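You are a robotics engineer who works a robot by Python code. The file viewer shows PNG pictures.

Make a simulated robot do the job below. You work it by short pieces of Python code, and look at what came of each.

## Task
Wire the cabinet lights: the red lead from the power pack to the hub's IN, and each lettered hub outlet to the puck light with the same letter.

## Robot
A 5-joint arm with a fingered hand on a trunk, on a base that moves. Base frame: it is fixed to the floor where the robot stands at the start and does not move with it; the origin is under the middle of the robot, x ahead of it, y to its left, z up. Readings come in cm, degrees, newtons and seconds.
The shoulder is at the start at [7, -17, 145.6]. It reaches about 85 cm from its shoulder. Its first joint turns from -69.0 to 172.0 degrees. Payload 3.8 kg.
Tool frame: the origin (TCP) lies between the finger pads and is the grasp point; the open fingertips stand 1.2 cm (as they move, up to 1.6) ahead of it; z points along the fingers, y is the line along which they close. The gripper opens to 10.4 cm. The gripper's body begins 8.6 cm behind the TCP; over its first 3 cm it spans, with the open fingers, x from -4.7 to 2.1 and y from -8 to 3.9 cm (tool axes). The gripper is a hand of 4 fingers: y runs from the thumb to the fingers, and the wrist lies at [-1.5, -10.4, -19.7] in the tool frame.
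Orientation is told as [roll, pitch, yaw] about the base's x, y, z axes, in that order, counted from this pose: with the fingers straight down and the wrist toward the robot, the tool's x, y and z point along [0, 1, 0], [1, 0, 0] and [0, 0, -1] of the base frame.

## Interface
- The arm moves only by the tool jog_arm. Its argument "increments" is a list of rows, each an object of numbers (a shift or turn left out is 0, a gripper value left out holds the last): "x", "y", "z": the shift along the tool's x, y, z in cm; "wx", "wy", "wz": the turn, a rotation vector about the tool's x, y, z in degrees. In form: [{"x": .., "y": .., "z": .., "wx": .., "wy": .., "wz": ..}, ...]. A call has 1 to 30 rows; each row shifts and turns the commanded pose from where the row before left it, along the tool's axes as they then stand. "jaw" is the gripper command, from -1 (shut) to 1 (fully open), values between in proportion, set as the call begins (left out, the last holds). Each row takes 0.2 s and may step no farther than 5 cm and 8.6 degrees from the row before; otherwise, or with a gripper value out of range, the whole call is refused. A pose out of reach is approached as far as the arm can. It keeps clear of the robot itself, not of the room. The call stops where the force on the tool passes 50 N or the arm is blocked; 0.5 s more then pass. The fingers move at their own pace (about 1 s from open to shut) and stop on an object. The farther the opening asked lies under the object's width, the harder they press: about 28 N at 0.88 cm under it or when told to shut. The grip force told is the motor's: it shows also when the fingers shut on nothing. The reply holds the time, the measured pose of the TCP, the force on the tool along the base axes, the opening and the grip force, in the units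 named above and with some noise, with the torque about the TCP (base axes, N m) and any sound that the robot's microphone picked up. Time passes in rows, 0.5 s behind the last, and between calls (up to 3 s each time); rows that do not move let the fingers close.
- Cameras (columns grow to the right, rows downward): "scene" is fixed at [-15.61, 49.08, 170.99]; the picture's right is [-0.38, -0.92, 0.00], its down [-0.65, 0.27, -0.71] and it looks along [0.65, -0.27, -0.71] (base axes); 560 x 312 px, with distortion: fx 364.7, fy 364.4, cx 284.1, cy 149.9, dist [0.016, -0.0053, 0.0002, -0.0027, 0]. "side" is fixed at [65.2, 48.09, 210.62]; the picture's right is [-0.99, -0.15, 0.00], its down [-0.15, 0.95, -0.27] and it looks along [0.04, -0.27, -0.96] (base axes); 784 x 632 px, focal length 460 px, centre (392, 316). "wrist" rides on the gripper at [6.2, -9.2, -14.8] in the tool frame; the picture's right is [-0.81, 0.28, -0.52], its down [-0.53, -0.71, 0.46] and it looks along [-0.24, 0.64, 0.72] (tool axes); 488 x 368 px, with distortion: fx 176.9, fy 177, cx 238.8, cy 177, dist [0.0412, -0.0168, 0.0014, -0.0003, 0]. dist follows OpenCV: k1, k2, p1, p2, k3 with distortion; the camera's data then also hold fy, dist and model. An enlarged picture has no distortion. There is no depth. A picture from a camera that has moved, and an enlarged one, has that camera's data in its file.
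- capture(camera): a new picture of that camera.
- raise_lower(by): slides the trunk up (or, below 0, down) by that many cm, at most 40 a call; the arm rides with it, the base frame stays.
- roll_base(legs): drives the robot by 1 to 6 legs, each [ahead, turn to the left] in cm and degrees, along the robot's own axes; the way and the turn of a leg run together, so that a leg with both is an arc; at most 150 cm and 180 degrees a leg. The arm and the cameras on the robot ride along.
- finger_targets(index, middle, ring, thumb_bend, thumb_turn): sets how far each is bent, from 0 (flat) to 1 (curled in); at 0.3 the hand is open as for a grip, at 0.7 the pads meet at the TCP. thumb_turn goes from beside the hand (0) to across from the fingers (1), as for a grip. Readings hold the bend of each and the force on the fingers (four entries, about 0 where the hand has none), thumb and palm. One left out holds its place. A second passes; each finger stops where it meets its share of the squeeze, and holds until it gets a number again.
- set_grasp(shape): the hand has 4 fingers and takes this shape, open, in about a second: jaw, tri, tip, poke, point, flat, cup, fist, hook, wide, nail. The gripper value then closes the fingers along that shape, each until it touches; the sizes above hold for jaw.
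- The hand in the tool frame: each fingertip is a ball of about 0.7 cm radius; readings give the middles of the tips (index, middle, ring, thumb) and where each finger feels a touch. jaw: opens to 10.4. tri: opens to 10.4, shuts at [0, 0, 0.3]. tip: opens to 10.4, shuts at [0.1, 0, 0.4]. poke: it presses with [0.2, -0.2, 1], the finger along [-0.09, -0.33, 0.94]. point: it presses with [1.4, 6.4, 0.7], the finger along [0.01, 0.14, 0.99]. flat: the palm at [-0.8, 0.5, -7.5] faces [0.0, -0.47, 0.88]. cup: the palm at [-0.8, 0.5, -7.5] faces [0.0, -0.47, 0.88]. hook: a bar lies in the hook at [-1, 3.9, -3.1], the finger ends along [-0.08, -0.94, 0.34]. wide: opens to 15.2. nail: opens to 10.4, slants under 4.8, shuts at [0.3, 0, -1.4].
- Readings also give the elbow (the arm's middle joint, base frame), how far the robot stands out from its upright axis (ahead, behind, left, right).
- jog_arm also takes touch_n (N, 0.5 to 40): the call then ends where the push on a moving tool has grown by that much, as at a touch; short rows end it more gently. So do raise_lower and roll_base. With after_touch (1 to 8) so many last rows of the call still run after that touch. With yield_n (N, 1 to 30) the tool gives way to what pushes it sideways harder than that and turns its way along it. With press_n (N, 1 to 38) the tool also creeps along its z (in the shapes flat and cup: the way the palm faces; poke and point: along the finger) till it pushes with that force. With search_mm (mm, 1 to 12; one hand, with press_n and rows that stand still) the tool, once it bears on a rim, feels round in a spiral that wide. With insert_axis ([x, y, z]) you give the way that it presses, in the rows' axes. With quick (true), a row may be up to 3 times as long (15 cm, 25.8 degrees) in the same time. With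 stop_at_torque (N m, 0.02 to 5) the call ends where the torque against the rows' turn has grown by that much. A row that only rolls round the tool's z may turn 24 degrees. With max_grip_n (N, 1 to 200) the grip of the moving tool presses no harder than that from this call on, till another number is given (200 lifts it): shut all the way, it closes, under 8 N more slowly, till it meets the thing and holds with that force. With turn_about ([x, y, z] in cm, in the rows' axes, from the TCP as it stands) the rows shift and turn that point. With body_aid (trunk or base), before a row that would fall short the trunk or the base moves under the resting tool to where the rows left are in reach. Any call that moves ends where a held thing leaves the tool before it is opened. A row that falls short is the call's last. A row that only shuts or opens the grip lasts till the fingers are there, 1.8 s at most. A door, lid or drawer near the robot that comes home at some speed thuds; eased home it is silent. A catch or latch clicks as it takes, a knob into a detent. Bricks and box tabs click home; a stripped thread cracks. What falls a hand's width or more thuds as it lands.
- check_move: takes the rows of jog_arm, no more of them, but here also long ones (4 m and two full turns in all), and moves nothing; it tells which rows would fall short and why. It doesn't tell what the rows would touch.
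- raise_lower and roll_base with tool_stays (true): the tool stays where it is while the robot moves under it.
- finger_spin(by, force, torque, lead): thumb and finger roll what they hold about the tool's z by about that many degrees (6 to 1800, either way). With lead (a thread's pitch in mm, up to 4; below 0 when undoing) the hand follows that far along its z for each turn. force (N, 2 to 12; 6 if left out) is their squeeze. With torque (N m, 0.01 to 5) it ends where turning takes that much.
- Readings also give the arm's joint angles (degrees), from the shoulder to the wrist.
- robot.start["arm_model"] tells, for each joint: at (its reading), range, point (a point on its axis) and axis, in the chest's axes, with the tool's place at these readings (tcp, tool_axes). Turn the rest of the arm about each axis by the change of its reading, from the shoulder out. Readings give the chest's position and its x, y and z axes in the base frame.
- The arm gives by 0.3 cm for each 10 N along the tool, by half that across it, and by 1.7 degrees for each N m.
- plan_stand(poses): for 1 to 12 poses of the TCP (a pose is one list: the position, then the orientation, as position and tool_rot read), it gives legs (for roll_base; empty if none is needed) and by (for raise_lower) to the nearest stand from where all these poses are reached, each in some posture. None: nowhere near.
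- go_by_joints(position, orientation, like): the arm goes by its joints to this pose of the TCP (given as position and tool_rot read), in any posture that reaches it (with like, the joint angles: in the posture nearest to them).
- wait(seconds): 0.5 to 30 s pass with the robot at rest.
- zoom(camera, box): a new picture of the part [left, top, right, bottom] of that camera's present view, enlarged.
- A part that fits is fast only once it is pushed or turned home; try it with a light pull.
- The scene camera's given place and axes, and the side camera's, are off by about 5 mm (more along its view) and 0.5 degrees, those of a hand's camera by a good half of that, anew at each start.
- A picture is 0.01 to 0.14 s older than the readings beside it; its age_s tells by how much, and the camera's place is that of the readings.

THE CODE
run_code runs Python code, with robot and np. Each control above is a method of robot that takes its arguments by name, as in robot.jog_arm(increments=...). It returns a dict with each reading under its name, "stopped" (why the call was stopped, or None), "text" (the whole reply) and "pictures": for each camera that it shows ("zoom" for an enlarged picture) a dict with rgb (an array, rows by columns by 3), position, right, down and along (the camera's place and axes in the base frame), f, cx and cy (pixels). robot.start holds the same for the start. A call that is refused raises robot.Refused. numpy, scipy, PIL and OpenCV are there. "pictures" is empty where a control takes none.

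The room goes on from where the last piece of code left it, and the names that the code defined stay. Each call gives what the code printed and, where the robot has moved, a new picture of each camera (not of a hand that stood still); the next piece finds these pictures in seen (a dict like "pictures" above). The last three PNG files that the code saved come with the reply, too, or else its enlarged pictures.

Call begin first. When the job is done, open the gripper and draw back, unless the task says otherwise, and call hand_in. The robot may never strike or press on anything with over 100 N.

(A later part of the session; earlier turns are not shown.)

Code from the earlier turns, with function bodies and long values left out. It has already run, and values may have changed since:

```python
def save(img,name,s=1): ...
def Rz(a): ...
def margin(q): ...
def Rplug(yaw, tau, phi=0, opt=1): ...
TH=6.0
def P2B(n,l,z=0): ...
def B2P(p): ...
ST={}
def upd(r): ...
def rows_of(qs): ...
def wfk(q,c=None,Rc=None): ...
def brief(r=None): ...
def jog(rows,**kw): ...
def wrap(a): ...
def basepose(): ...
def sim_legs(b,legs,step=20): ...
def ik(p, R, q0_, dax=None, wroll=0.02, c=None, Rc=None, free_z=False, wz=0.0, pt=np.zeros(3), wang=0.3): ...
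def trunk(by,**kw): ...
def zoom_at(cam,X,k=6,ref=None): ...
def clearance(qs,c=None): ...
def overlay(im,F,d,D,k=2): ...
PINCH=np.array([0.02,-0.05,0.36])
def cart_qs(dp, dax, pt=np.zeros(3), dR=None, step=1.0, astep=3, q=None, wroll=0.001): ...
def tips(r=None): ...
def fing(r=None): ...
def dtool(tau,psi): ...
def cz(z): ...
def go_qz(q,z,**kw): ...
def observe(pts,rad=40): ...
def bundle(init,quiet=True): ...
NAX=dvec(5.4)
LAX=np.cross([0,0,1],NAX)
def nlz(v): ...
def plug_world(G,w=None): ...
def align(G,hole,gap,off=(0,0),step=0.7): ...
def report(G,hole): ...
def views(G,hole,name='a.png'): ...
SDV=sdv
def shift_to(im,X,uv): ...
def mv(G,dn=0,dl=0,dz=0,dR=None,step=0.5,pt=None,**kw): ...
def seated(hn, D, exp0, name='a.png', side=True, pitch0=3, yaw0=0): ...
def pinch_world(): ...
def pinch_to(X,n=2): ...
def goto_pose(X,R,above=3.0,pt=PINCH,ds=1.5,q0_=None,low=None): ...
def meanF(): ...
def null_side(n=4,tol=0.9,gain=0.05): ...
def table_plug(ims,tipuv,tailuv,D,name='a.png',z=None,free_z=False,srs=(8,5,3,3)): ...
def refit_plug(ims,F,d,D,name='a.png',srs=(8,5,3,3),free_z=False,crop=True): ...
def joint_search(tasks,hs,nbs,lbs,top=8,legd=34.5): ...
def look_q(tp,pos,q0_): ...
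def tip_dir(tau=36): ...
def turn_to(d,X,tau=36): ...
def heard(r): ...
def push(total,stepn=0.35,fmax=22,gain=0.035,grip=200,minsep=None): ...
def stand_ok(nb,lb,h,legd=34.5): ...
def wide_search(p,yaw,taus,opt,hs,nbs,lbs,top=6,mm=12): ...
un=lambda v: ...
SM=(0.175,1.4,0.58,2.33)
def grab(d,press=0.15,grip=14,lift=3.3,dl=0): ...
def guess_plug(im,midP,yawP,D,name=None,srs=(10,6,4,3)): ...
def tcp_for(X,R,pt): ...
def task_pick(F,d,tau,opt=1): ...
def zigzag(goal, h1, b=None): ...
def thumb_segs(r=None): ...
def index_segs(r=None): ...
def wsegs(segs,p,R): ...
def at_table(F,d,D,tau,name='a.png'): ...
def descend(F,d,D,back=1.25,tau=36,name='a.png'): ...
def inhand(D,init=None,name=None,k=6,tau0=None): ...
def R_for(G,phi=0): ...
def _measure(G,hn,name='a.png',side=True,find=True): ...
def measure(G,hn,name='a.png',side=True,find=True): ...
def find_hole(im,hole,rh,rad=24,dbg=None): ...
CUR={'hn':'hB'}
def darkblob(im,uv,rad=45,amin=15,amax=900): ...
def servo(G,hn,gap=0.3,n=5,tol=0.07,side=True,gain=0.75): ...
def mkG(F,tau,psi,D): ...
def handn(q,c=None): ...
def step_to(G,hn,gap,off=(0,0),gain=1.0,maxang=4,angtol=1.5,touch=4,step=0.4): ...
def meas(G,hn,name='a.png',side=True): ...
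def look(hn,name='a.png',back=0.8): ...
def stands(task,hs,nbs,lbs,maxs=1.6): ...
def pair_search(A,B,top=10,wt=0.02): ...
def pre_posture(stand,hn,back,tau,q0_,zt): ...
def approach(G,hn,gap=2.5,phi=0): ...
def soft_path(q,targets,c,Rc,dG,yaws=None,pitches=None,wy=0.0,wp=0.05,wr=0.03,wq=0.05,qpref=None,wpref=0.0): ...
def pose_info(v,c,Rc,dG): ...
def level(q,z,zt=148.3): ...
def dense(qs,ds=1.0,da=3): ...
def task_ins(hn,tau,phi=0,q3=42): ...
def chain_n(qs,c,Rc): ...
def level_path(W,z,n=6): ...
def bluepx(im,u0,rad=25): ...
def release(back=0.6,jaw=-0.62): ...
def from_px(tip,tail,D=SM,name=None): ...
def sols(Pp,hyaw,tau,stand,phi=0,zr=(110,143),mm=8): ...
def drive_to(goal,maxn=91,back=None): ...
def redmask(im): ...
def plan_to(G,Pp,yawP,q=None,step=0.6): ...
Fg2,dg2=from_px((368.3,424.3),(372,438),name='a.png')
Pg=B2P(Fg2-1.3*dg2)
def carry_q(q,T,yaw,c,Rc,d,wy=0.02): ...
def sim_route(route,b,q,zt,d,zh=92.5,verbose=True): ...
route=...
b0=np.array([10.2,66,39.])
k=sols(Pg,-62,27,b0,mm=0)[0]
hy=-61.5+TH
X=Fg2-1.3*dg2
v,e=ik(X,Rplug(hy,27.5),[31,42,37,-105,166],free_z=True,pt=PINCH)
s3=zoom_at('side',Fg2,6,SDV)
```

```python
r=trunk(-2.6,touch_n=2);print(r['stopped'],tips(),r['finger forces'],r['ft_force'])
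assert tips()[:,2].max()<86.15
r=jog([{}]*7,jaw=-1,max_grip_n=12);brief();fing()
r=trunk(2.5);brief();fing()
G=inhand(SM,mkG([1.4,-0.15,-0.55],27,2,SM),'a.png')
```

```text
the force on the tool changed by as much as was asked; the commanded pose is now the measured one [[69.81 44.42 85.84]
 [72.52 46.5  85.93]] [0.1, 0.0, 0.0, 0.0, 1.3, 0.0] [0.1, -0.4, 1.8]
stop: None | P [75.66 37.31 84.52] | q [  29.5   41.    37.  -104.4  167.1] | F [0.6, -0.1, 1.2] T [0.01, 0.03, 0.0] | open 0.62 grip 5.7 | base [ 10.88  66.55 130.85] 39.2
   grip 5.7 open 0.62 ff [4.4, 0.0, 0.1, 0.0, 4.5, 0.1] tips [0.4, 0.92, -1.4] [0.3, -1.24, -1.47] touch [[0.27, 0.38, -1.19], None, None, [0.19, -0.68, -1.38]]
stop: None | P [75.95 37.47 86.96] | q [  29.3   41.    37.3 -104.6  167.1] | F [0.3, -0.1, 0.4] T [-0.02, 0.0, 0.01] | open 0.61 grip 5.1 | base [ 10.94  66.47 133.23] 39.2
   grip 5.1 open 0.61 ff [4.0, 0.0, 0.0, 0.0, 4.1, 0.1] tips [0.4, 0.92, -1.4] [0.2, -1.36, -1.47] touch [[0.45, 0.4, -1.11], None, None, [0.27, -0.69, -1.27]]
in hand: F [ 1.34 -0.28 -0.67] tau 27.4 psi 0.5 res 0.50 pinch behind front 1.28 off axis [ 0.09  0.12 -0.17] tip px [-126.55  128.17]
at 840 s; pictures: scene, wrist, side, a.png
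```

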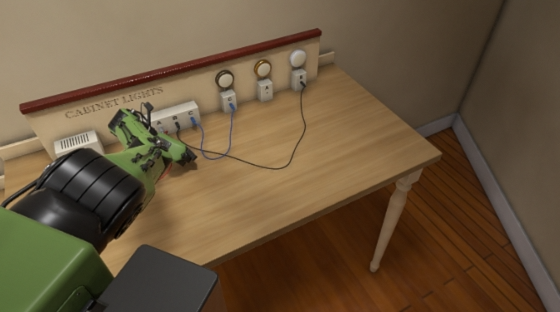

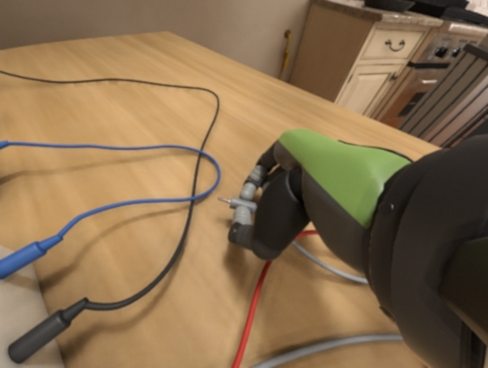

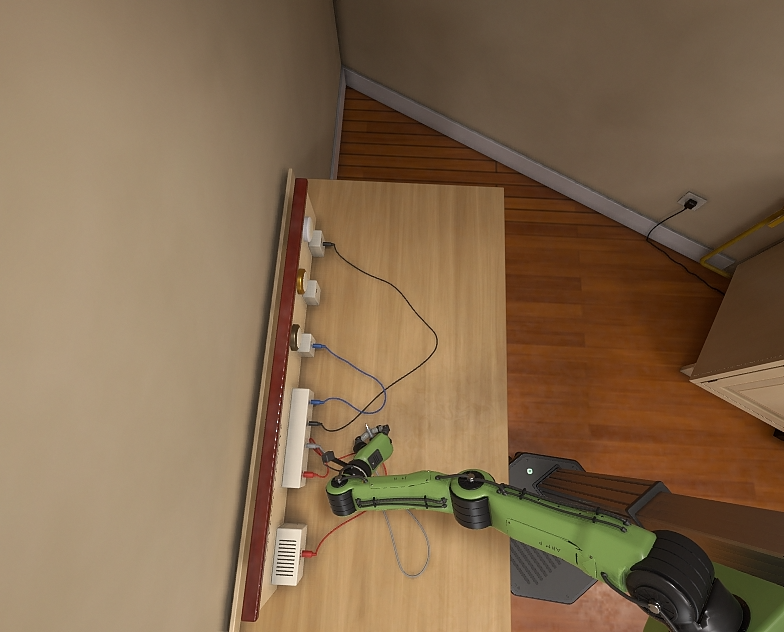

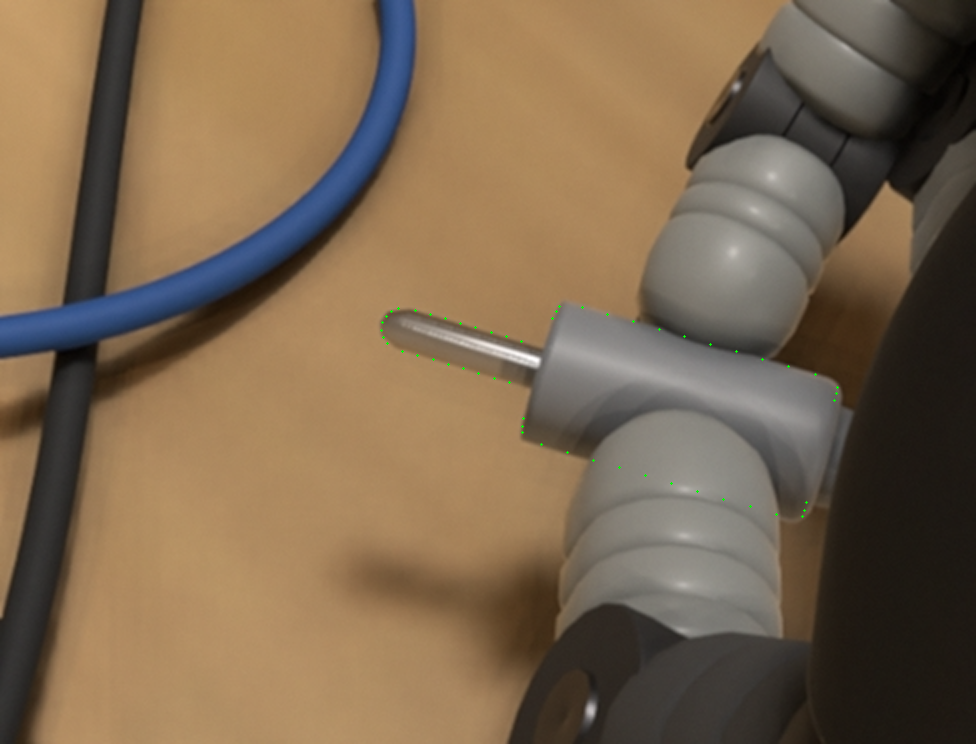

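```python
trunk(2.6)
def do_route(route,d,zh=91.0,wy=0.05):
    for leg,tg,yaw in route:
        if tg is not None:
            qs,info=carry_q(ST['q'],P2B(tg[0],tg[1],zh),yaw,ST['c'],ST['Rc'],d,wy=wy)
            cl=clearance(qs);assert cl[0]<91 and cl[1]>87.3 and min(margin(k) for k in qs[1:])>4,(cl,qs[-1])
            r=jog(rows_of(dense(qs,1.0,2.5)),touch_n=5);assert not r['stopped'],r['stopped']
        if leg:
            r=upd(robot.roll_base(legs=[leg]));assert not r['stopped'],r['stopped']
        r=ST['r'];print(leg,'base',basepose().round(1),'q',ST['q'].round(0),'hand',pose_info(ST['q'],ST['c'],ST['Rc'],d).round(1),'open',r['opening'],'grip',r['finger_force'],'F',np.round(r['ft_force'],1))
        assert r['opening']>0.4,'grip changed'
route1=[(None,(73,30),-50),([-8,0],(68,25),-42),([-9,0],(63,22),-38),([-9,0],(58,19),-32)]
dT=dtool(27,0)
def sim2(route):
    b,q=basepose(),ST['q'];zt=ST['c'][2]
    for leg,tg,yaw in route:
        qs,info=carry_q(q,P2B(tg[0],tg[1],91),yaw,P2B(b[0],b[1],zt),Rz(b[2]+TH),dT,wy=0.05);q=qs[-1]
        if leg: b=sim_legs(b,[leg])[-1]
        print(leg,b.round(0),q.round(0),'m %.0f'%min(margin(k) for k in qs[1:]),info[-1].round(0),pose_info(q,P2B(b[0],b[1],zt),Rz(b[2]+TH),dT)[:2].round(0))
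sim2(route1)
do_route(route1[:2],dT)
G=inhand(SM,G,None)
```

```text
None [11. 66. 39.] [  20.   46.   40. -103.  157.] m 12 [ 73.  30.  91. -54.   0. -10.] [73. 30.]
[-8, 0] [ 5. 61. 39.] [  21.   48.   28. -103.  153.] m 12 [ 68.  25.  91. -60.  -3. -18.] [62. 20.]
[-9, 0] [-2. 56. 39.] [  25.   47.   26. -103.  154.] m 12 [ 63.  22.  91. -61.  -4. -16.] [56. 16.]
[-9, 0] [-9. 50. 39.] [  28.   46.   27. -103.  155.] m 12 [ 58.  19.  91. -60.  -5. -12.] [51. 13.]
None base [10.9 66.5 39.2] q [  20.   46.   40. -103.  157.] hand [ 72.9  30.   91.  -53.7   0.1  -9.7] open 0.62 grip 5.2 F [-0.1  0.9  0. ]
[-8, 0] base [ 4.9 61.7 39.3] q [  21.   48.   28. -103.  153.] hand [ 62.1  20.1  91.  -60.   -2.8 -17.9] open 0.52 grip 5.3 F [ 0.5  0.  -0.5]
in hand: F [ 1.42 -0.29 -0.62] tau 24.3 psi 0.4 res 0.38 pinch behind front 1.32 off axis [ 0.11  0.13 -0.24] tip px [-131.66  125.09]
at 850 s; pictures: scene, wrist, side, 1215_zoom.png
```

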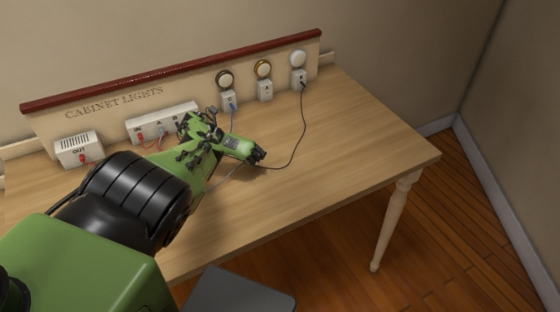

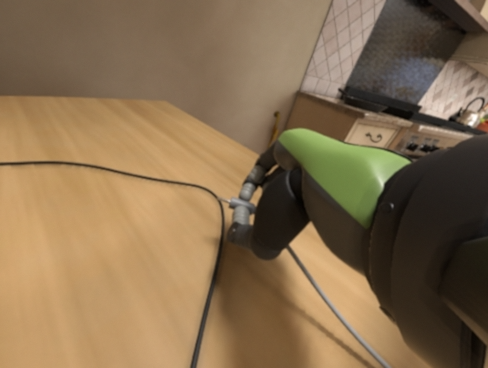

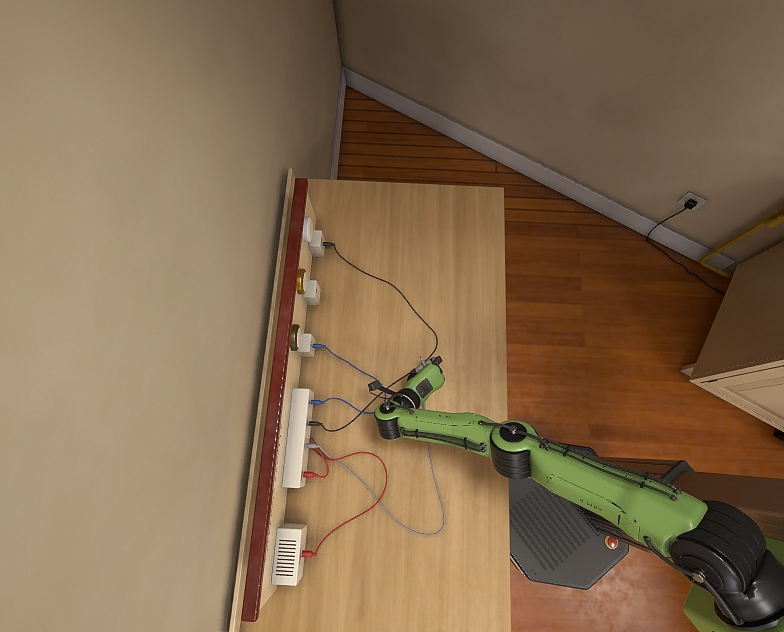

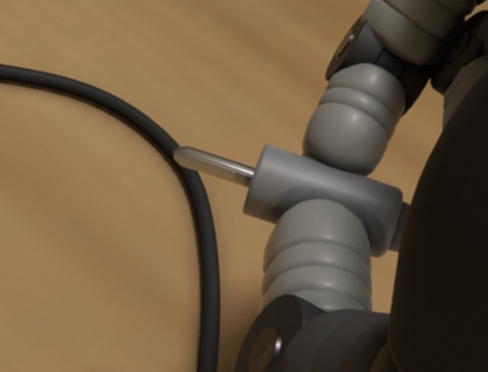

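```python
route2=[([0,-8],(59,26),-40),([-9,0],(57,22),-35),([-10,0],(55,19),-30),([0,-10],(53,19),-20),([0,-10],(55,18),-10),([0,-10],(56,17),0),([0,-9],(57,15),5)]
sim2(route2)
```

```text
[0, -8] [ 5. 62. 31.] [  33.   45.   13. -104.  160.] m 11 [ 60.  25.  90. -72.  -5. -17.] [54. 18.]
[-9, 0] [-3. 57. 31.] [  37.   43.   14. -104.  160.] m 11 [ 58.  21.  90. -78.  -8. -13.] [50. 17.]
[-10, 0] [-11.  52.  31.] [  39.   42.   20. -103.  160.] m 12 [ 55.  19.  91. -73.  -8.  -6.] [47. 14.]
[0, -10] [-11.  52.  21.] [  24.   39.   53. -101.  158.] m 12 [ 53.  19.  91. -51.  -1.   5.] [46.  8.]
[0, -10] [-11.  52.  11.] [ 25.  34.  61. -88. 142.] m 15 [ 55.  18.  91. -34.  -1.  17.] [48.  7.]
[0, -10] [-11.  52.   1.] [ 30.  26.  60. -76. 118.] m 28 [ 56.  17.  91. -14.  -1.  21.] [49.  6.]
[0, -9] [-11.  52.  -8.] [ 39.  18.  48. -61.  90.] m 41 [57. 15. 91.  6.  1. 19.] [50.  5.]
at 850 s; pictures: none, as the robot has not moved
```

```python
def sim2(route,zt=None,zh=91):
    b,q=basepose(),ST['q'];zt=ST['c'][2] if zt is None else zt
    for leg,tg,yaw in route:
        if tg is not None:
            qs,info=carry_q(q,P2B(tg[0],tg[1],zh),yaw,P2B(b[0],b[1],zt),Rz(b[2]+TH),dT,wy=0.05);q=qs[-1]
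        if leg: b=sim_legs(b,[leg])[-1]
        print(leg,b.round(0),q.round(0),'m %.0f'%min(margin(k) for k in qs[1:]),'q3min %.0f'%min(k[2] for k in qs),info[-1].round(0),pose_info(q,P2B(b[0],b[1],zt),Rz(b[2]+TH),dT)[:2].round(0))
route2=[(None,(61,20),-35),([-9,0],(60,22),-25),([-9,0],(56,19),-20),([0,-10],(53,18),-10),([0,-10],(54,17),-5),([0,-10],(55,16),0),([0,-10],(55,15),5),([0,-9],(55,14),5),
 ([8,0],(52,8),0),([8,0],(56,5),0),([8,0],(60,2),0),([7,0],(64,0),0),([6,0],(68,-1),0),([0,11],(70,-5),0),([0,11],(72,-7),0),([0,10],(75,-8),0),(None,(80,1),0)]
sim2(route2,142.5)
```

```text
None [ 5. 62. 39.] [ -1.  44.  50. -92. 157.] m 14 q3min 28 [ 61.  20.  91. -39.   0. -16.] [61. 20.]
[-9, 0] [-2. 56. 39.] [-14.  45.  68. -91. 158.] m 14 q3min 50 [ 60.  22.  91. -26.   1. -14.] [53. 16.]
[-9, 0] [-9. 50. 39.] [-14.  46.  70. -86. 156.] m 14 q3min 68 [ 56.  19.  91. -20.   1. -10.] [49. 13.]
[0, -10] [-9. 50. 29.] [-10.  45.  72. -79. 149.] m 17 q3min 70 [ 53.  18.  91. -10.   1.  -4.] [46.  8.]
[0, -10] [-9. 50. 19.] [ -0.  40.  71. -71. 134.] m 24 q3min 71 [54. 17. 91. -5. -0.  5.] [47.  7.]
[0, -10] [-9. 50.  9.] [ 11.  33.  65. -63. 116.] m 40 q3min 65 [55. 16. 91.  2. -0. 11.] [48.  5.]
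[0, -10] [-9. 50. -1.] [ 21.  25.  59. -57.  98.] m 48 q3min 59 [55. 15. 91.  9.  0. 14.] [48.  4.]
[0, -9] [ -9.  50. -10.] [ 32.  16.  47. -52.  86.] m 39 q3min 47 [55. 14. 91. 11.  1. 17.] [49.  4.]
[8, 0] [ -1.  49. -10.] [ 38.  13.  38. -47.  81.] m 36 q3min 38 [52.  8. 91.  8.  1. 18.] [60.  7.]
[8, 0] [  7.  48. -10.] [ 29.  15.  53. -53.  82.] m 37 q3min 38 [56.  5. 91.  7.  0. 16.] [64.  4.]
[8, 0] [ 15.  46. -10.] [ 21.  18.  64. -56.  84.] m 39 q3min 53 [60.  2. 91.  6.  0. 13.] [68.  1.]
[7, 0] [ 22.  45. -10.] [ 13.  21.  73. -58.  87.] m 42 q3min 64 [64. -0. 91.  5. -0. 11.] [71. -1.]
[6, 0] [ 27.  44. -10.] [  8.  22.  80. -59.  90.] m 45 q3min 73 [68. -1. 91.  5. -0. 11.] [74. -2.]
[0, 11] [27. 44.  1.] [  2.  27.  84. -58.  94.] m 47 q3min 80 [70. -5. 91.  3. -0.  8.] [79.  4.]
[0, 11] [27. 44. 12.] [ -7.  39.  82. -56. 111.] m 52 q3min 82 [72. -7. 91.  1. -0.  3.] [81.  2.]
[0, 10] [27. 44. 22.] [-16.  47.  78. -54. 128.] m 44 q3min 78 [75. -8. 91. -0. -0. -1.] [83.  1.]
None [27. 44. 22.] [-20.  47.  83. -63. 137.] m 35 q3min 78 [80.  1. 91.  1. -0.  0.] [80.  1.]
at 850 s; pictures: none, as the robot has not moved
```

```python
trunk(3.3);do_route([(None,(61.5,20),-45)],dT);trunk(142.5-ST['c'][2])
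do_route(route2[:8],dT)
G=inhand(SM,G,'a.png')
```

```text
None base [ 4.8 61.6 39.3] q [ 11.  46.  38. -99. 156.] hand [ 61.4  20.   91.  -51.7  -0.1 -17.6] open 0.52 grip 5.5 F [-0.4 -0.3 -0.3]
None base [ 4.8 61.5 39.3] q [ -2.  44.  51. -91. 157.] hand [ 60.9  20.   91.2 -38.    0.7 -15.3] open 0.52 grip 5.6 F [ 0.7 -0.6 -0.1]
[-9, 0] base [-2.5 55.4 39.2] q [-13.  45.  67. -90. 158.] hand [ 52.8  16.   90.8 -26.4   0.6 -13.5] open 0.51 grip 5.7 F [-0.7 -0.4  0. ]
[-9, 0] base [-9.5 49.8 39.2] q [-12.  45.  69. -85. 155.] hand [ 49.   13.3  91.  -20.    1.1  -8.6] open 0.51 grip 5.2 F [-1.2  0.2 -0.4]
[0, -10] base [-9.2 50.1 28.9] q [ -9.  44.  71. -78. 149.] hand [ 46.4   7.5  91.  -20.6   0.5  -3. ] open 0.59 grip 5.2 F [ 0.2 -0.1 -0.2]
[0, -10] base [-9.2 50.1 18.9] q [  1.  40.  70. -70. 134.] hand [ 47.3   6.6  91.1 -14.8  -0.2   5.7] open 0.59 grip 5.6 F [ 0.  -0.2  0.5]
[0, -10] base [-9.3 49.9  8.9] q [ 12.  32.  64. -62. 115.] hand [48.1  5.3 91.1 -7.8 -0.1 11.2] open 0.61 grip 5.4 F [-0.9 -0.3  0.4]
[0, -10] base [-9.4 50.  -0.9] q [ 22.  24.  57. -56.  97.] hand [48.1  4.7 91.  -0.7  0.1 14.2] open 0.61 grip 4.7 F [ 0.9  0.2 -0.1]
[0, -9] base [ -9.3  50.  -10.1] q [ 33.  16.  44. -50.  85.] hand [48.5  4.2 90.8  2.3  0.4 17.9] open 0.58 grip 5.6 F [-0.6  0.3  0.3]
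in hand: F [ 1.36 -0.13 -0.45] tau 23.3 psi 1.2 res 0.66 pinch behind front 1.33 off axis [ 0.18  0.04 -0.42] tip px [-129.35  121.45]
at 895 s; pictures: scene, wrist, side, a.png
```

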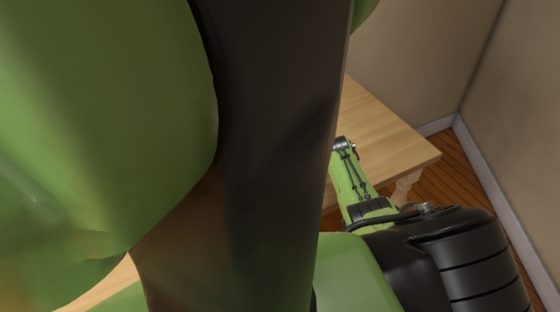

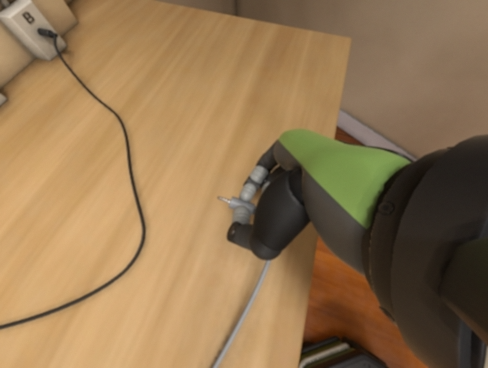

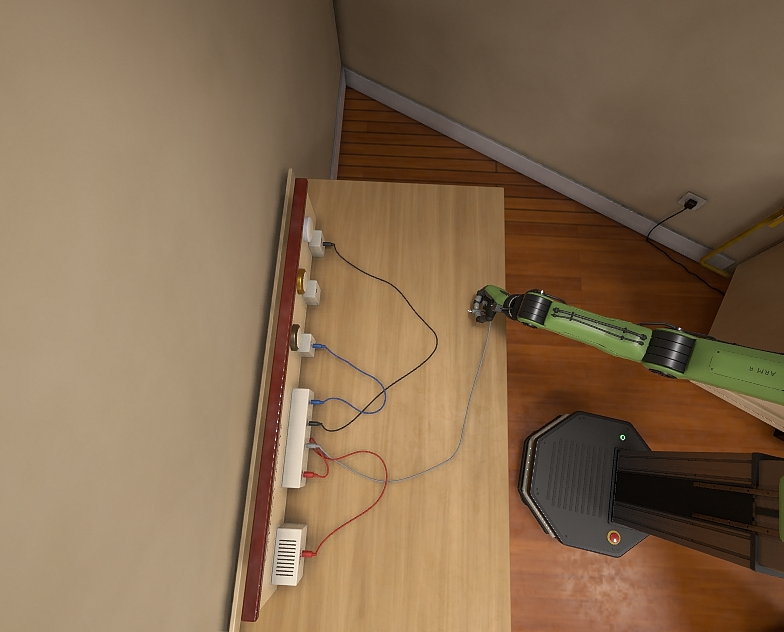

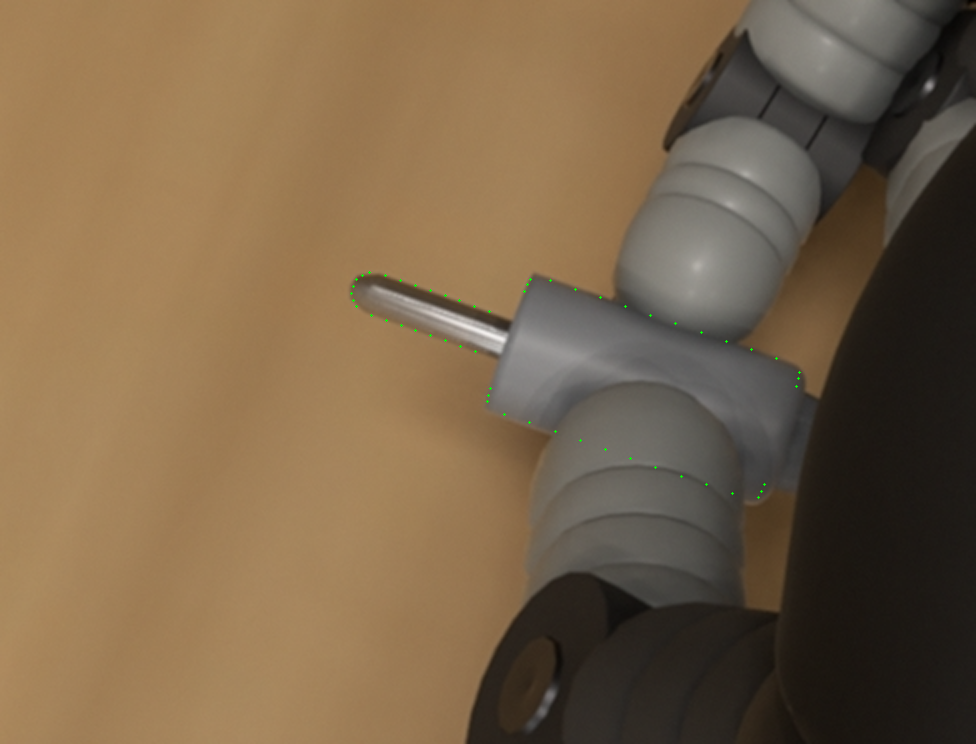

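```python
do_route(route2[8:],dT)
G=inhand(SM,G,'a.png')
```

```text
[8, 0] base [ -1.5  48.8 -10.1] q [ 39.  12.  35. -45.  80.] hand [59.8  6.5 91.1  8.1  1.3 18.8] open 0.58 grip 5.2 F [ 0.9  0.4 -0.2]
[8, 0] base [  6.5  47.1 -10.1] q [ 30.  14.  51. -52.  81.] hand [63.8  3.5 90.9  7.2 -0.1 16.5] open 0.58 grip 5.7 F [ 0.3  0.3 -0.9]
[8, 0] base [ 14.3  45.8 -10.1] q [ 22.  17.  62. -55.  83.] hand [67.8  0.6 91.1  6.4 -0.  13.8] open 0.58 grip 5.2 F [0.7 0.  0. ]
[7, 0] base [ 21.2  44.6 -10. ] q [ 14.  20.  72. -57.  86.] hand [71.1 -1.3 91.2  5.5  0.1 12. ] open 0.58 grip 5.0 F [ 1.   0.8 -0.3]
[6, 0] base [26.6 43.6 -9.9] q [  9.  21.  79. -59.  89.] hand [73.8 -1.8 91.1  5.  -0.  11.4] open 0.58 grip 5.7 F [-0.1  0.5 -0.5]
[0, 11] base [26.7 43.5  0.9] q [  3.  26.  82. -57.  93.] hand [78.3  3.9 90.9 14.  -0.3  8.4] open 0.58 grip 5.4 F [-0.7 -0.5  0. ]
[0, 11] base [26.9 43.5 12. ] q [ -5.  37.  80. -56. 110.] hand [81.1  2.6 91.1 12.2 -0.4  4. ] open 0.57 grip 5.5 F [-0.6 -0.7 -0.5]
[0, 10] base [26.9 43.5 22. ] q [-14.  46.  77. -54. 126.] hand [83.2  1.2 91.1 10.  -0.3 -0.1] open 0.57 grip 5.3 F [ 0.  -0.4 -0.1]
None base [26.9 43.4 21.9] q [-18.  46.  83. -62. 136.] hand [79.8  0.8 91.1  1.2 -0.3  0.8] open 0.57 grip 6.0 F [-0.6 -0.5 -0.3]
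in hand: F [ 1.41 -0.24 -0.56] tau 23.3 psi 0.8 res 0.52 pinch behind front 1.31 off axis [ 0.13  0.1  -0.3 ] tip px [-131.43  123.43]
at 934 s; pictures: scene, wrist, side, a.png
```

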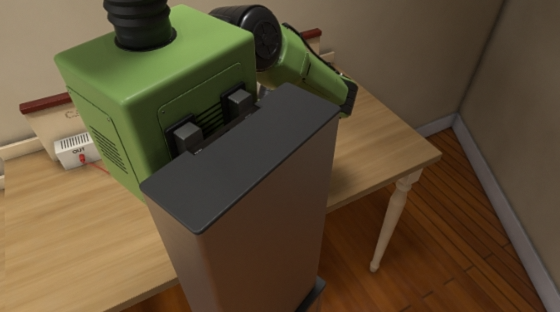

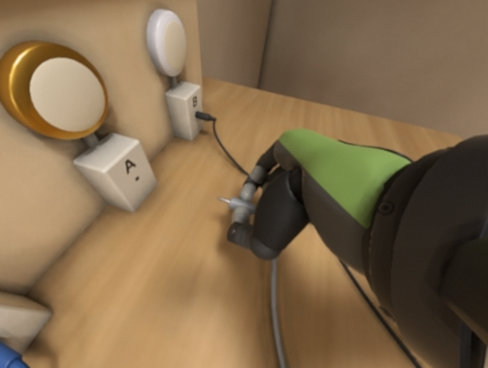

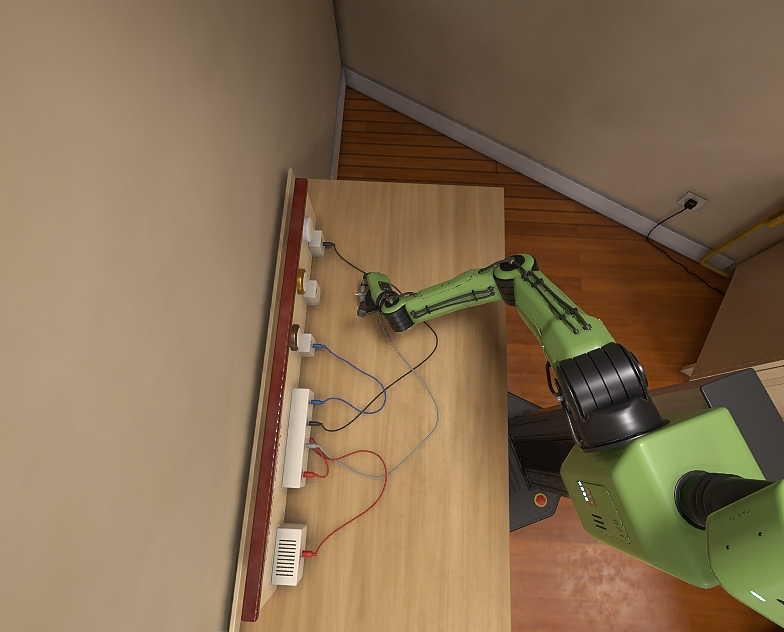

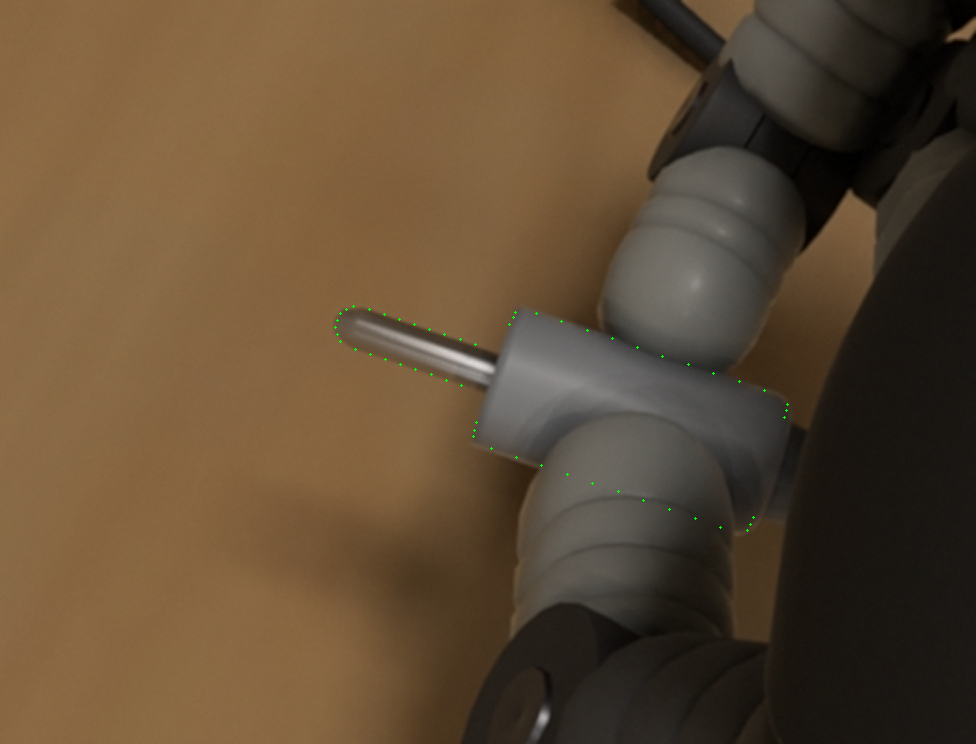

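```python
G=mkG([1.41,-0.24,-0.56],24,1.0,SM)
approach(G,'A')
CUR['hn']='A';G=measure(G,'A',None);G=measure(G,'A','a.png')
e=G['err'];ang=np.degrees(np.cross(G['dw'],NAX))
qs=cart_qs((1.4-e[0])*NAX-e[1]*LAX+[0,0,-e[2]],wfk(ST['q'])[1]@G['d'],pt=G['tip'],dR=ang);print(qs[-1],handn(qs[-1])[4],pose_info(qs[-1],ST['c'],ST['Rc'],G['d']))
```

```text
at hole q [  6.45  42.77  63.74 -63.82 117.11  -4.67] err 4.263256414560601e-14
clearance [ 90.16  88.05 104.03]
stop: None | P [87.64  0.56 87.97] | q [ -0.8  44.3  71.1 -65.8 122. ] | F [0.3, 0.0, -0.3] T [0.0, 0.02, 0.03] | open 0.57 grip 5.4 | base [ 26.81  43.61 138.41] 21.9
tip-hole (n,l,z) [-2.56  0.04  0.08] yaw 0.1 pitch 0.5 roll -1 F [ 0.3  -0.03 -0.3 ] stop None
measured tip-hole [-2.42 -0.03  0.08] yaw 0.1 pitch 1.5 res 0.48 | in hand F [ 1.38 -0.2  -0.48] tau 23.0 psi 1.0 | hole seen True [-0.13  0.03 -0.06]
measured tip-hole [-2.42 -0.03  0.1 ] yaw 0.3 pitch 1.8 res 0.33 | in hand F [ 1.39 -0.2  -0.48] tau 22.7 psi 0.9 | hole seen True [-0.12  0.03 -0.07]
[  9.92  42.02  59.35 -62.21 114.79] [ 93.17   9.66 105.04] [91.05  0.66 89.4   0.36  0.87  0.71]
at 942 s; pictures: scene, wrist, side, a.png
```

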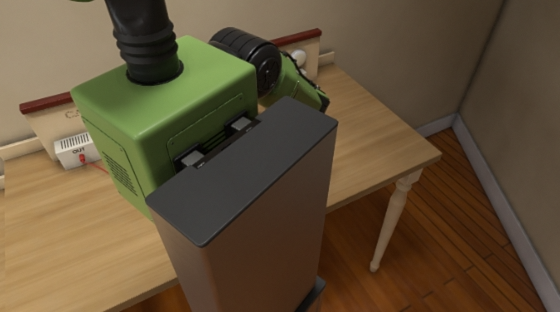

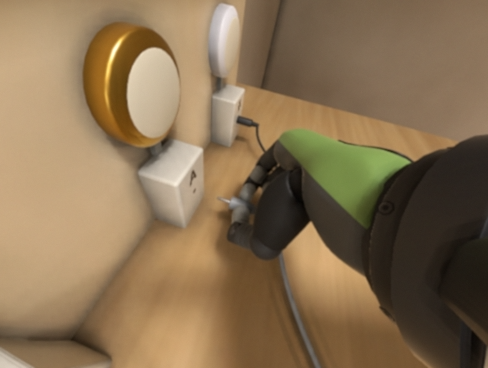

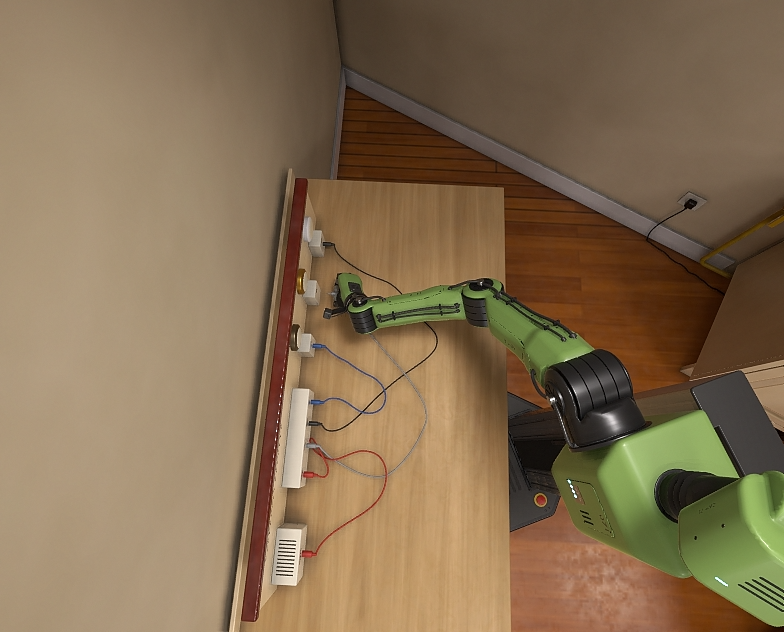

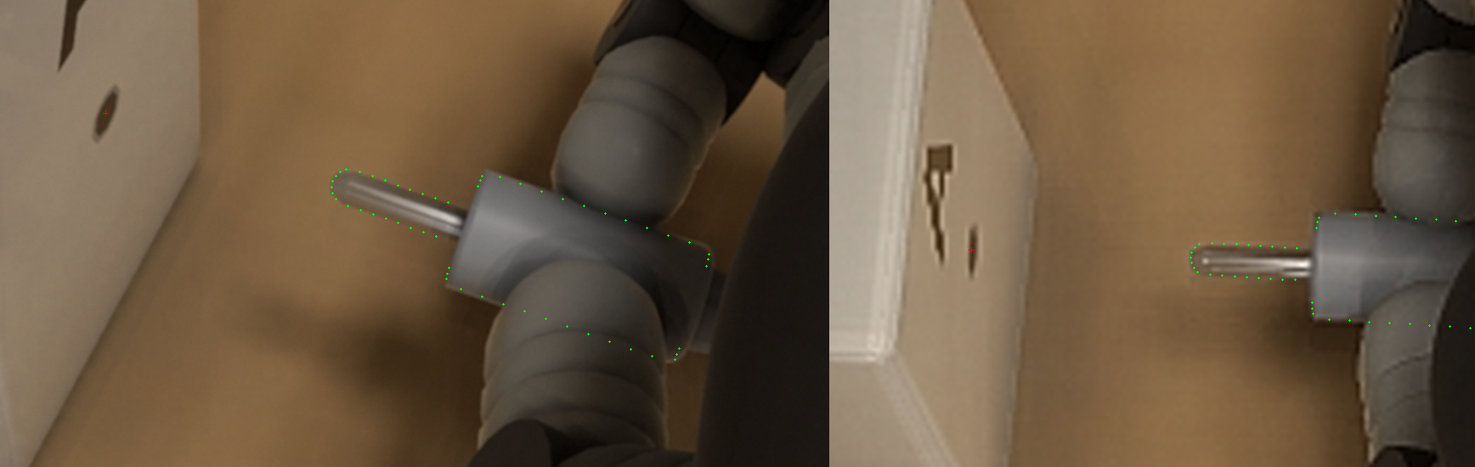

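```python
step_to(G,'A',1.0);G=meas(G,'A',None)
step_to(G,'A',0.28,step=0.25,angtol=2.5);G=meas(G,'A','a.png')
```

```text
moved: stop None | F [ 0.44  0.36 -0.1 ] | TCP [88.94  1.52 87.9 ] grip 5.4 
measured tip-hole [-1.   -0.02 -0.  ] yaw 0.2 pitch 0.9 res 0.27 | in hand F [ 1.42 -0.26 -0.57] tau 22.6 psi 0.8 | hole seen True [-0.02 -0.04  0.02]
  moved: stop None | F [ 0.18 -0.22 -1.  ] | TCP [89.74  1.47 87.96] grip 5.3 
measured tip-hole [-0.26 -0.02 -0.06] yaw -0.1 pitch 0.6 res 0.49 | in hand F [ 1.41 -0.25 -0.55] tau 22.8 psi 1.0 | hole seen True [-0.    0.11 -0.07]
at 944 s; pictures: scene, wrist, side, a.png
```

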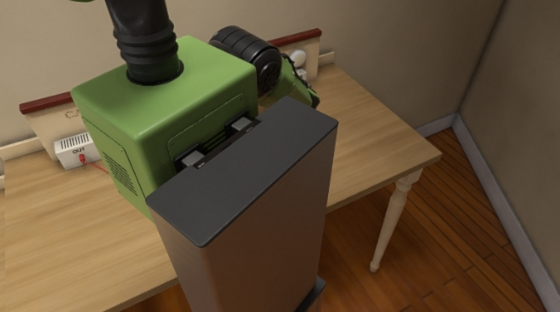

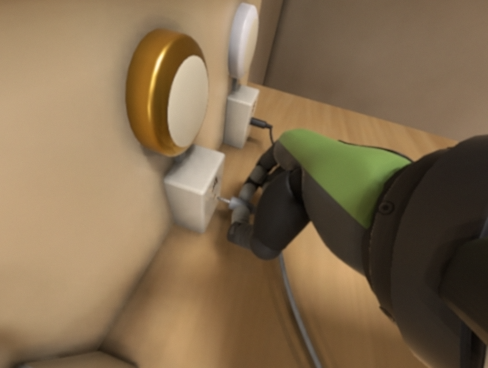

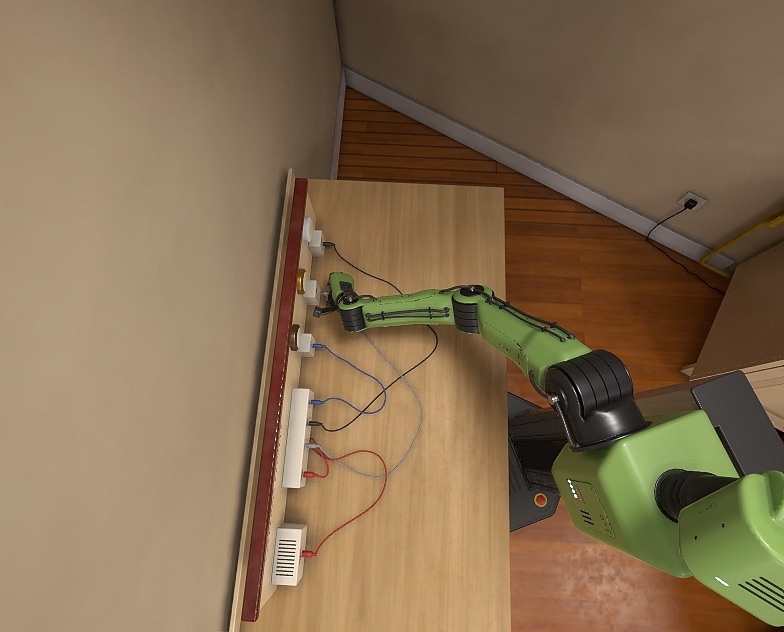

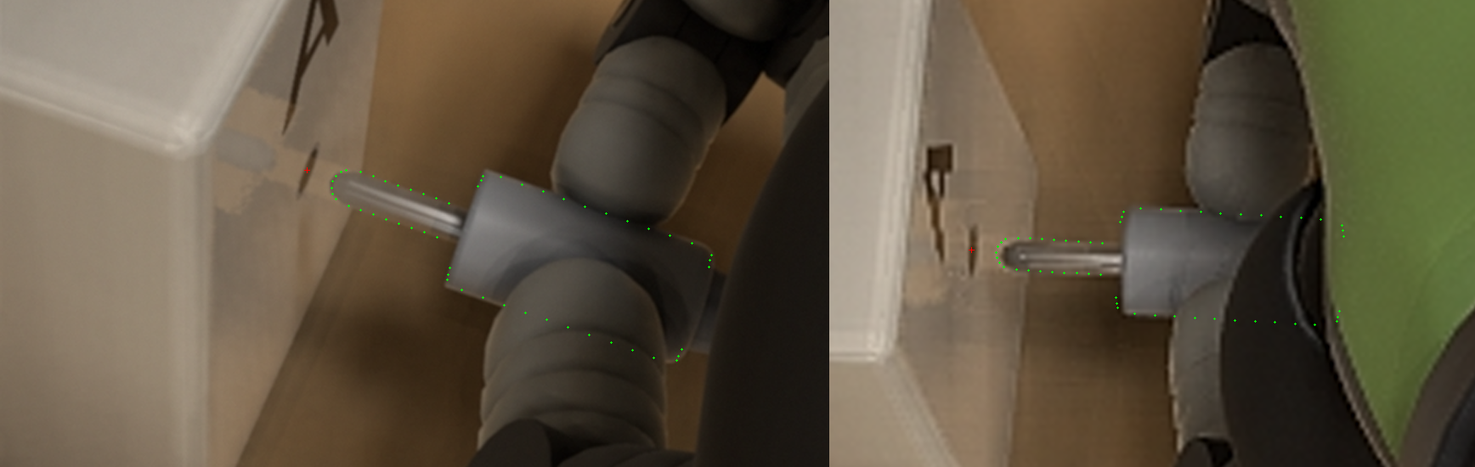

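```python
mv(G,0.86,-0.01,-0.01,step=0.15,touch_n=3)
look('A','a.png',back=0.6);
```

```text
moved: stop None | F [-1.2   0.01  0.  ] | TCP [90.35  1.38 87.89] grip 5.5
at 945 s; pictures: scene, wrist, side, a.png
```

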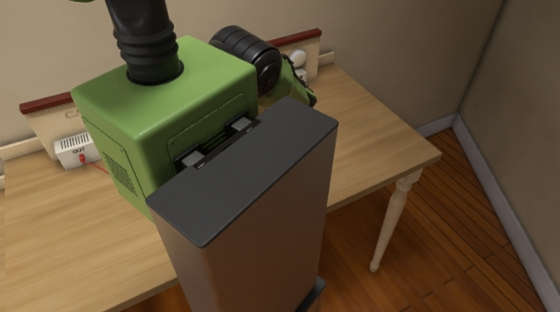

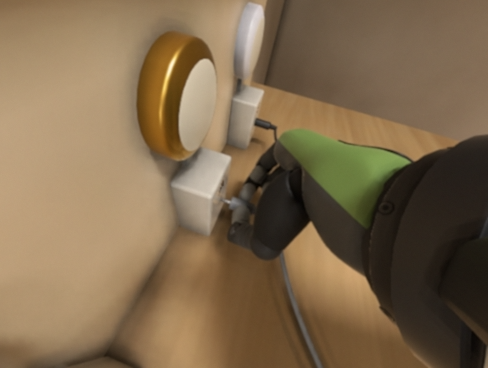

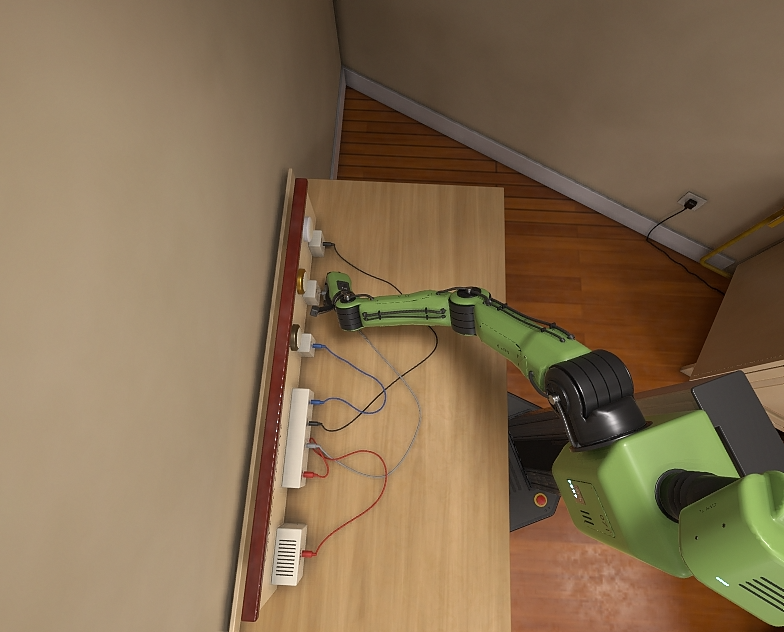

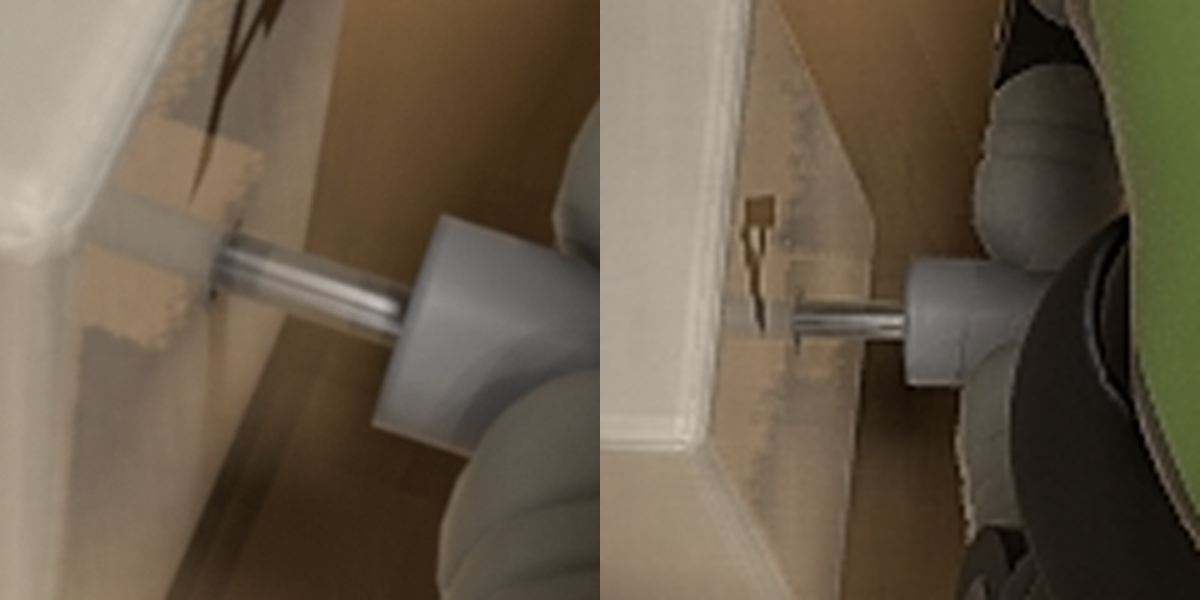

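```python
mv(G,0.2,0,0,step=0.1,touch_n=3)
r=jog([{}]*4,jaw=-1,max_grip_n=200);brief()
sn=push(1.8,stepn=0.3,fmax=17);print(sn)
if sn: push(0.2,stepn=0.2,fmax=18)
look('A','a.png',back=0.6);
```

```text
moved: stop None | F [-3.73  0.95  0.6 ] | TCP [90.49  1.54 87.98] grip 12.1 
stop: None | P [90.55  0.62 88.  ] | q [  8.   42.4  61.6 -63.2 115.7] | F [-2.9, -0.3, 0.4] T [0.02, -0.03, -0.03] | open 0.35 grip 27.9 | base [ 26.81  43.54 138.39] 21.9
  0.30 F [-3.92  1.07 -0.5 ] TCP [90.84  1.56 87.9 ] grip 28.0 sep 2.11 [] 
  0.60 F [-6.65 -0.18  0.7 ] TCP [90.99  1.48 87.91] grip 28.2 sep 2.11 [] 
  0.90 F [-10.56   3.01   1.9 ] TCP [91.17  1.48 87.83] grip 28.3 sep 2.11 [] 
  1.20 F [-7.74 -0.07 -1.8 ] TCP [91.5   1.57 87.82] grip 28.4 sep 2.06 ['heard: snap'] 
True
  0.20 F [-11.49  -0.42  -1.8 ] TCP [91.56  1.58 87.82] grip 27.8 sep 2.06 []
at 952 s; pictures: scene, wrist, side, a.png
```

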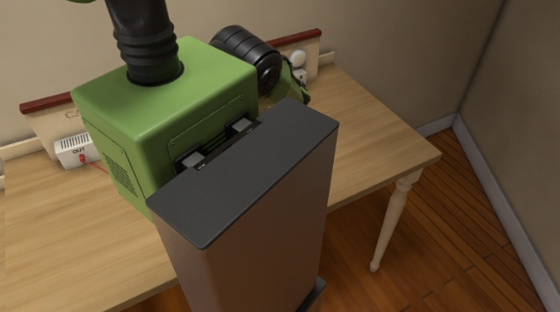

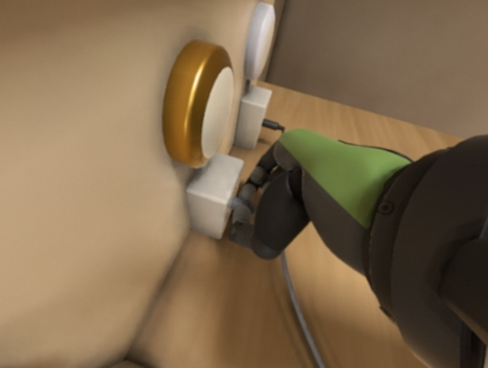

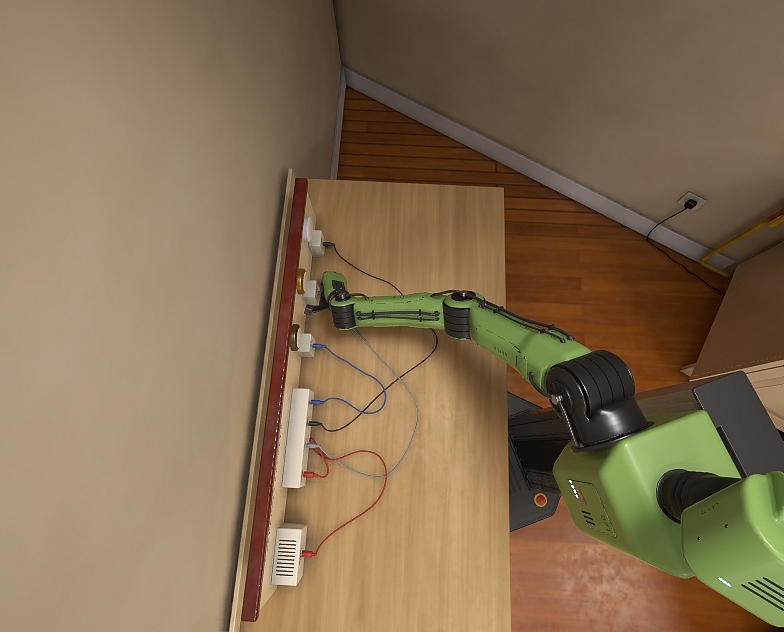

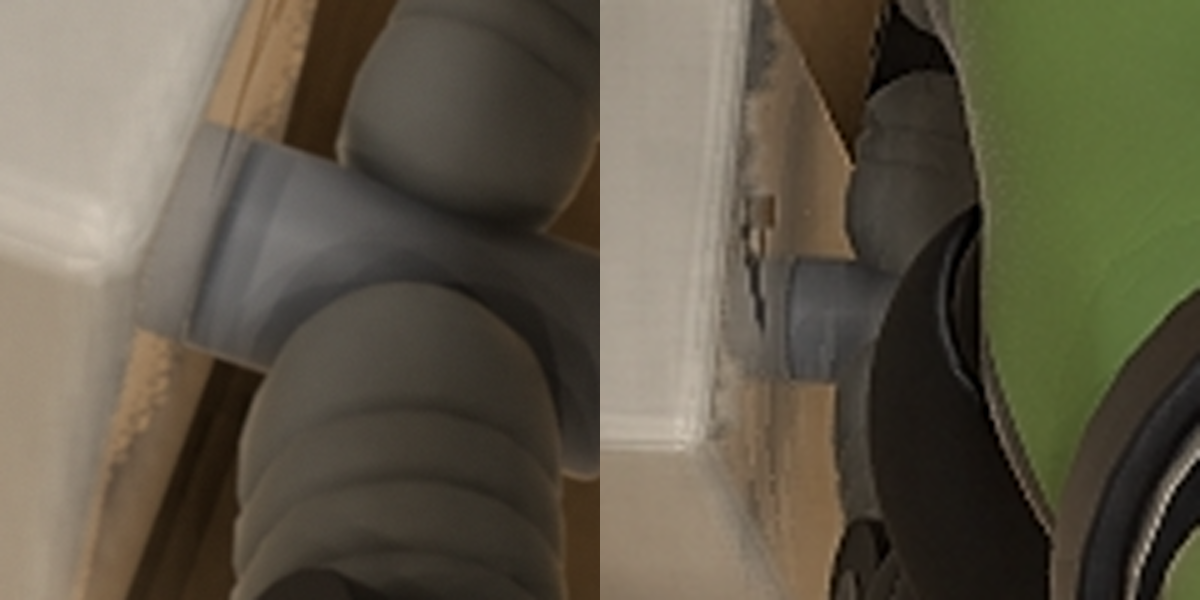

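```python
push(0.15,stepn=0.15,fmax=18)
release(0.65)
look('A','b.png')
trunk(148-ST['c'][2])
r=upd(robot.roll_base(legs=[[-32,0]]));brief()
r=jog([{}]*6,jaw=1);brief()
```

```text
0.15 F [-12.11  -0.56  -1.6 ] TCP [91.65  1.56 87.86] grip 27.9 sep 2.06 [] 
  moved: stop None | F [ 0.01 -2.01 -1.7 ] | TCP [91.62  1.6  87.87] grip 28.1 
stop: None | P [91.56  0.71 87.87] | q [ 10.3  41.9  59.1 -62.3 114.5] | F [0.6, 0.1, 0.0] T [-0.03, 0.0, 0.02] | open 2.06 grip 0.1 | base [ 26.88  43.58 138.46] 21.9
stop: None | P [86.9   0.52 93.09] | q [ -4.   48.6  82.3 -77.1 122.2] | F [0.3, 0.3, -0.1] T [0.0, -0.01, 0.02] | open 2.06 grip 0.0 | base [ 26.88  43.5  138.36] 21.9
stop: None | P [ 57.23 -11.36 102.63] | q [ -3.8  48.7  82.5 -77.5 122.1] | F [0.7, 0.3, 0.5] T [-0.03, 0.02, 0.0] | open 2.06 grip 0.1 | base [ -2.68  31.58 147.84] 21.7
stop: None | P [ 57.06 -11.46 102.79] | q [ -3.8  48.6  82.5 -77.5 122.1] | F [-0.1, 0.2, -1.1] T [-0.01, -0.06, 0.0] | open 10.02 grip 0.0 | base [ -2.9   31.63 147.81] 21.7
at 964 s; pictures: scene, wrist, side, b.png
```

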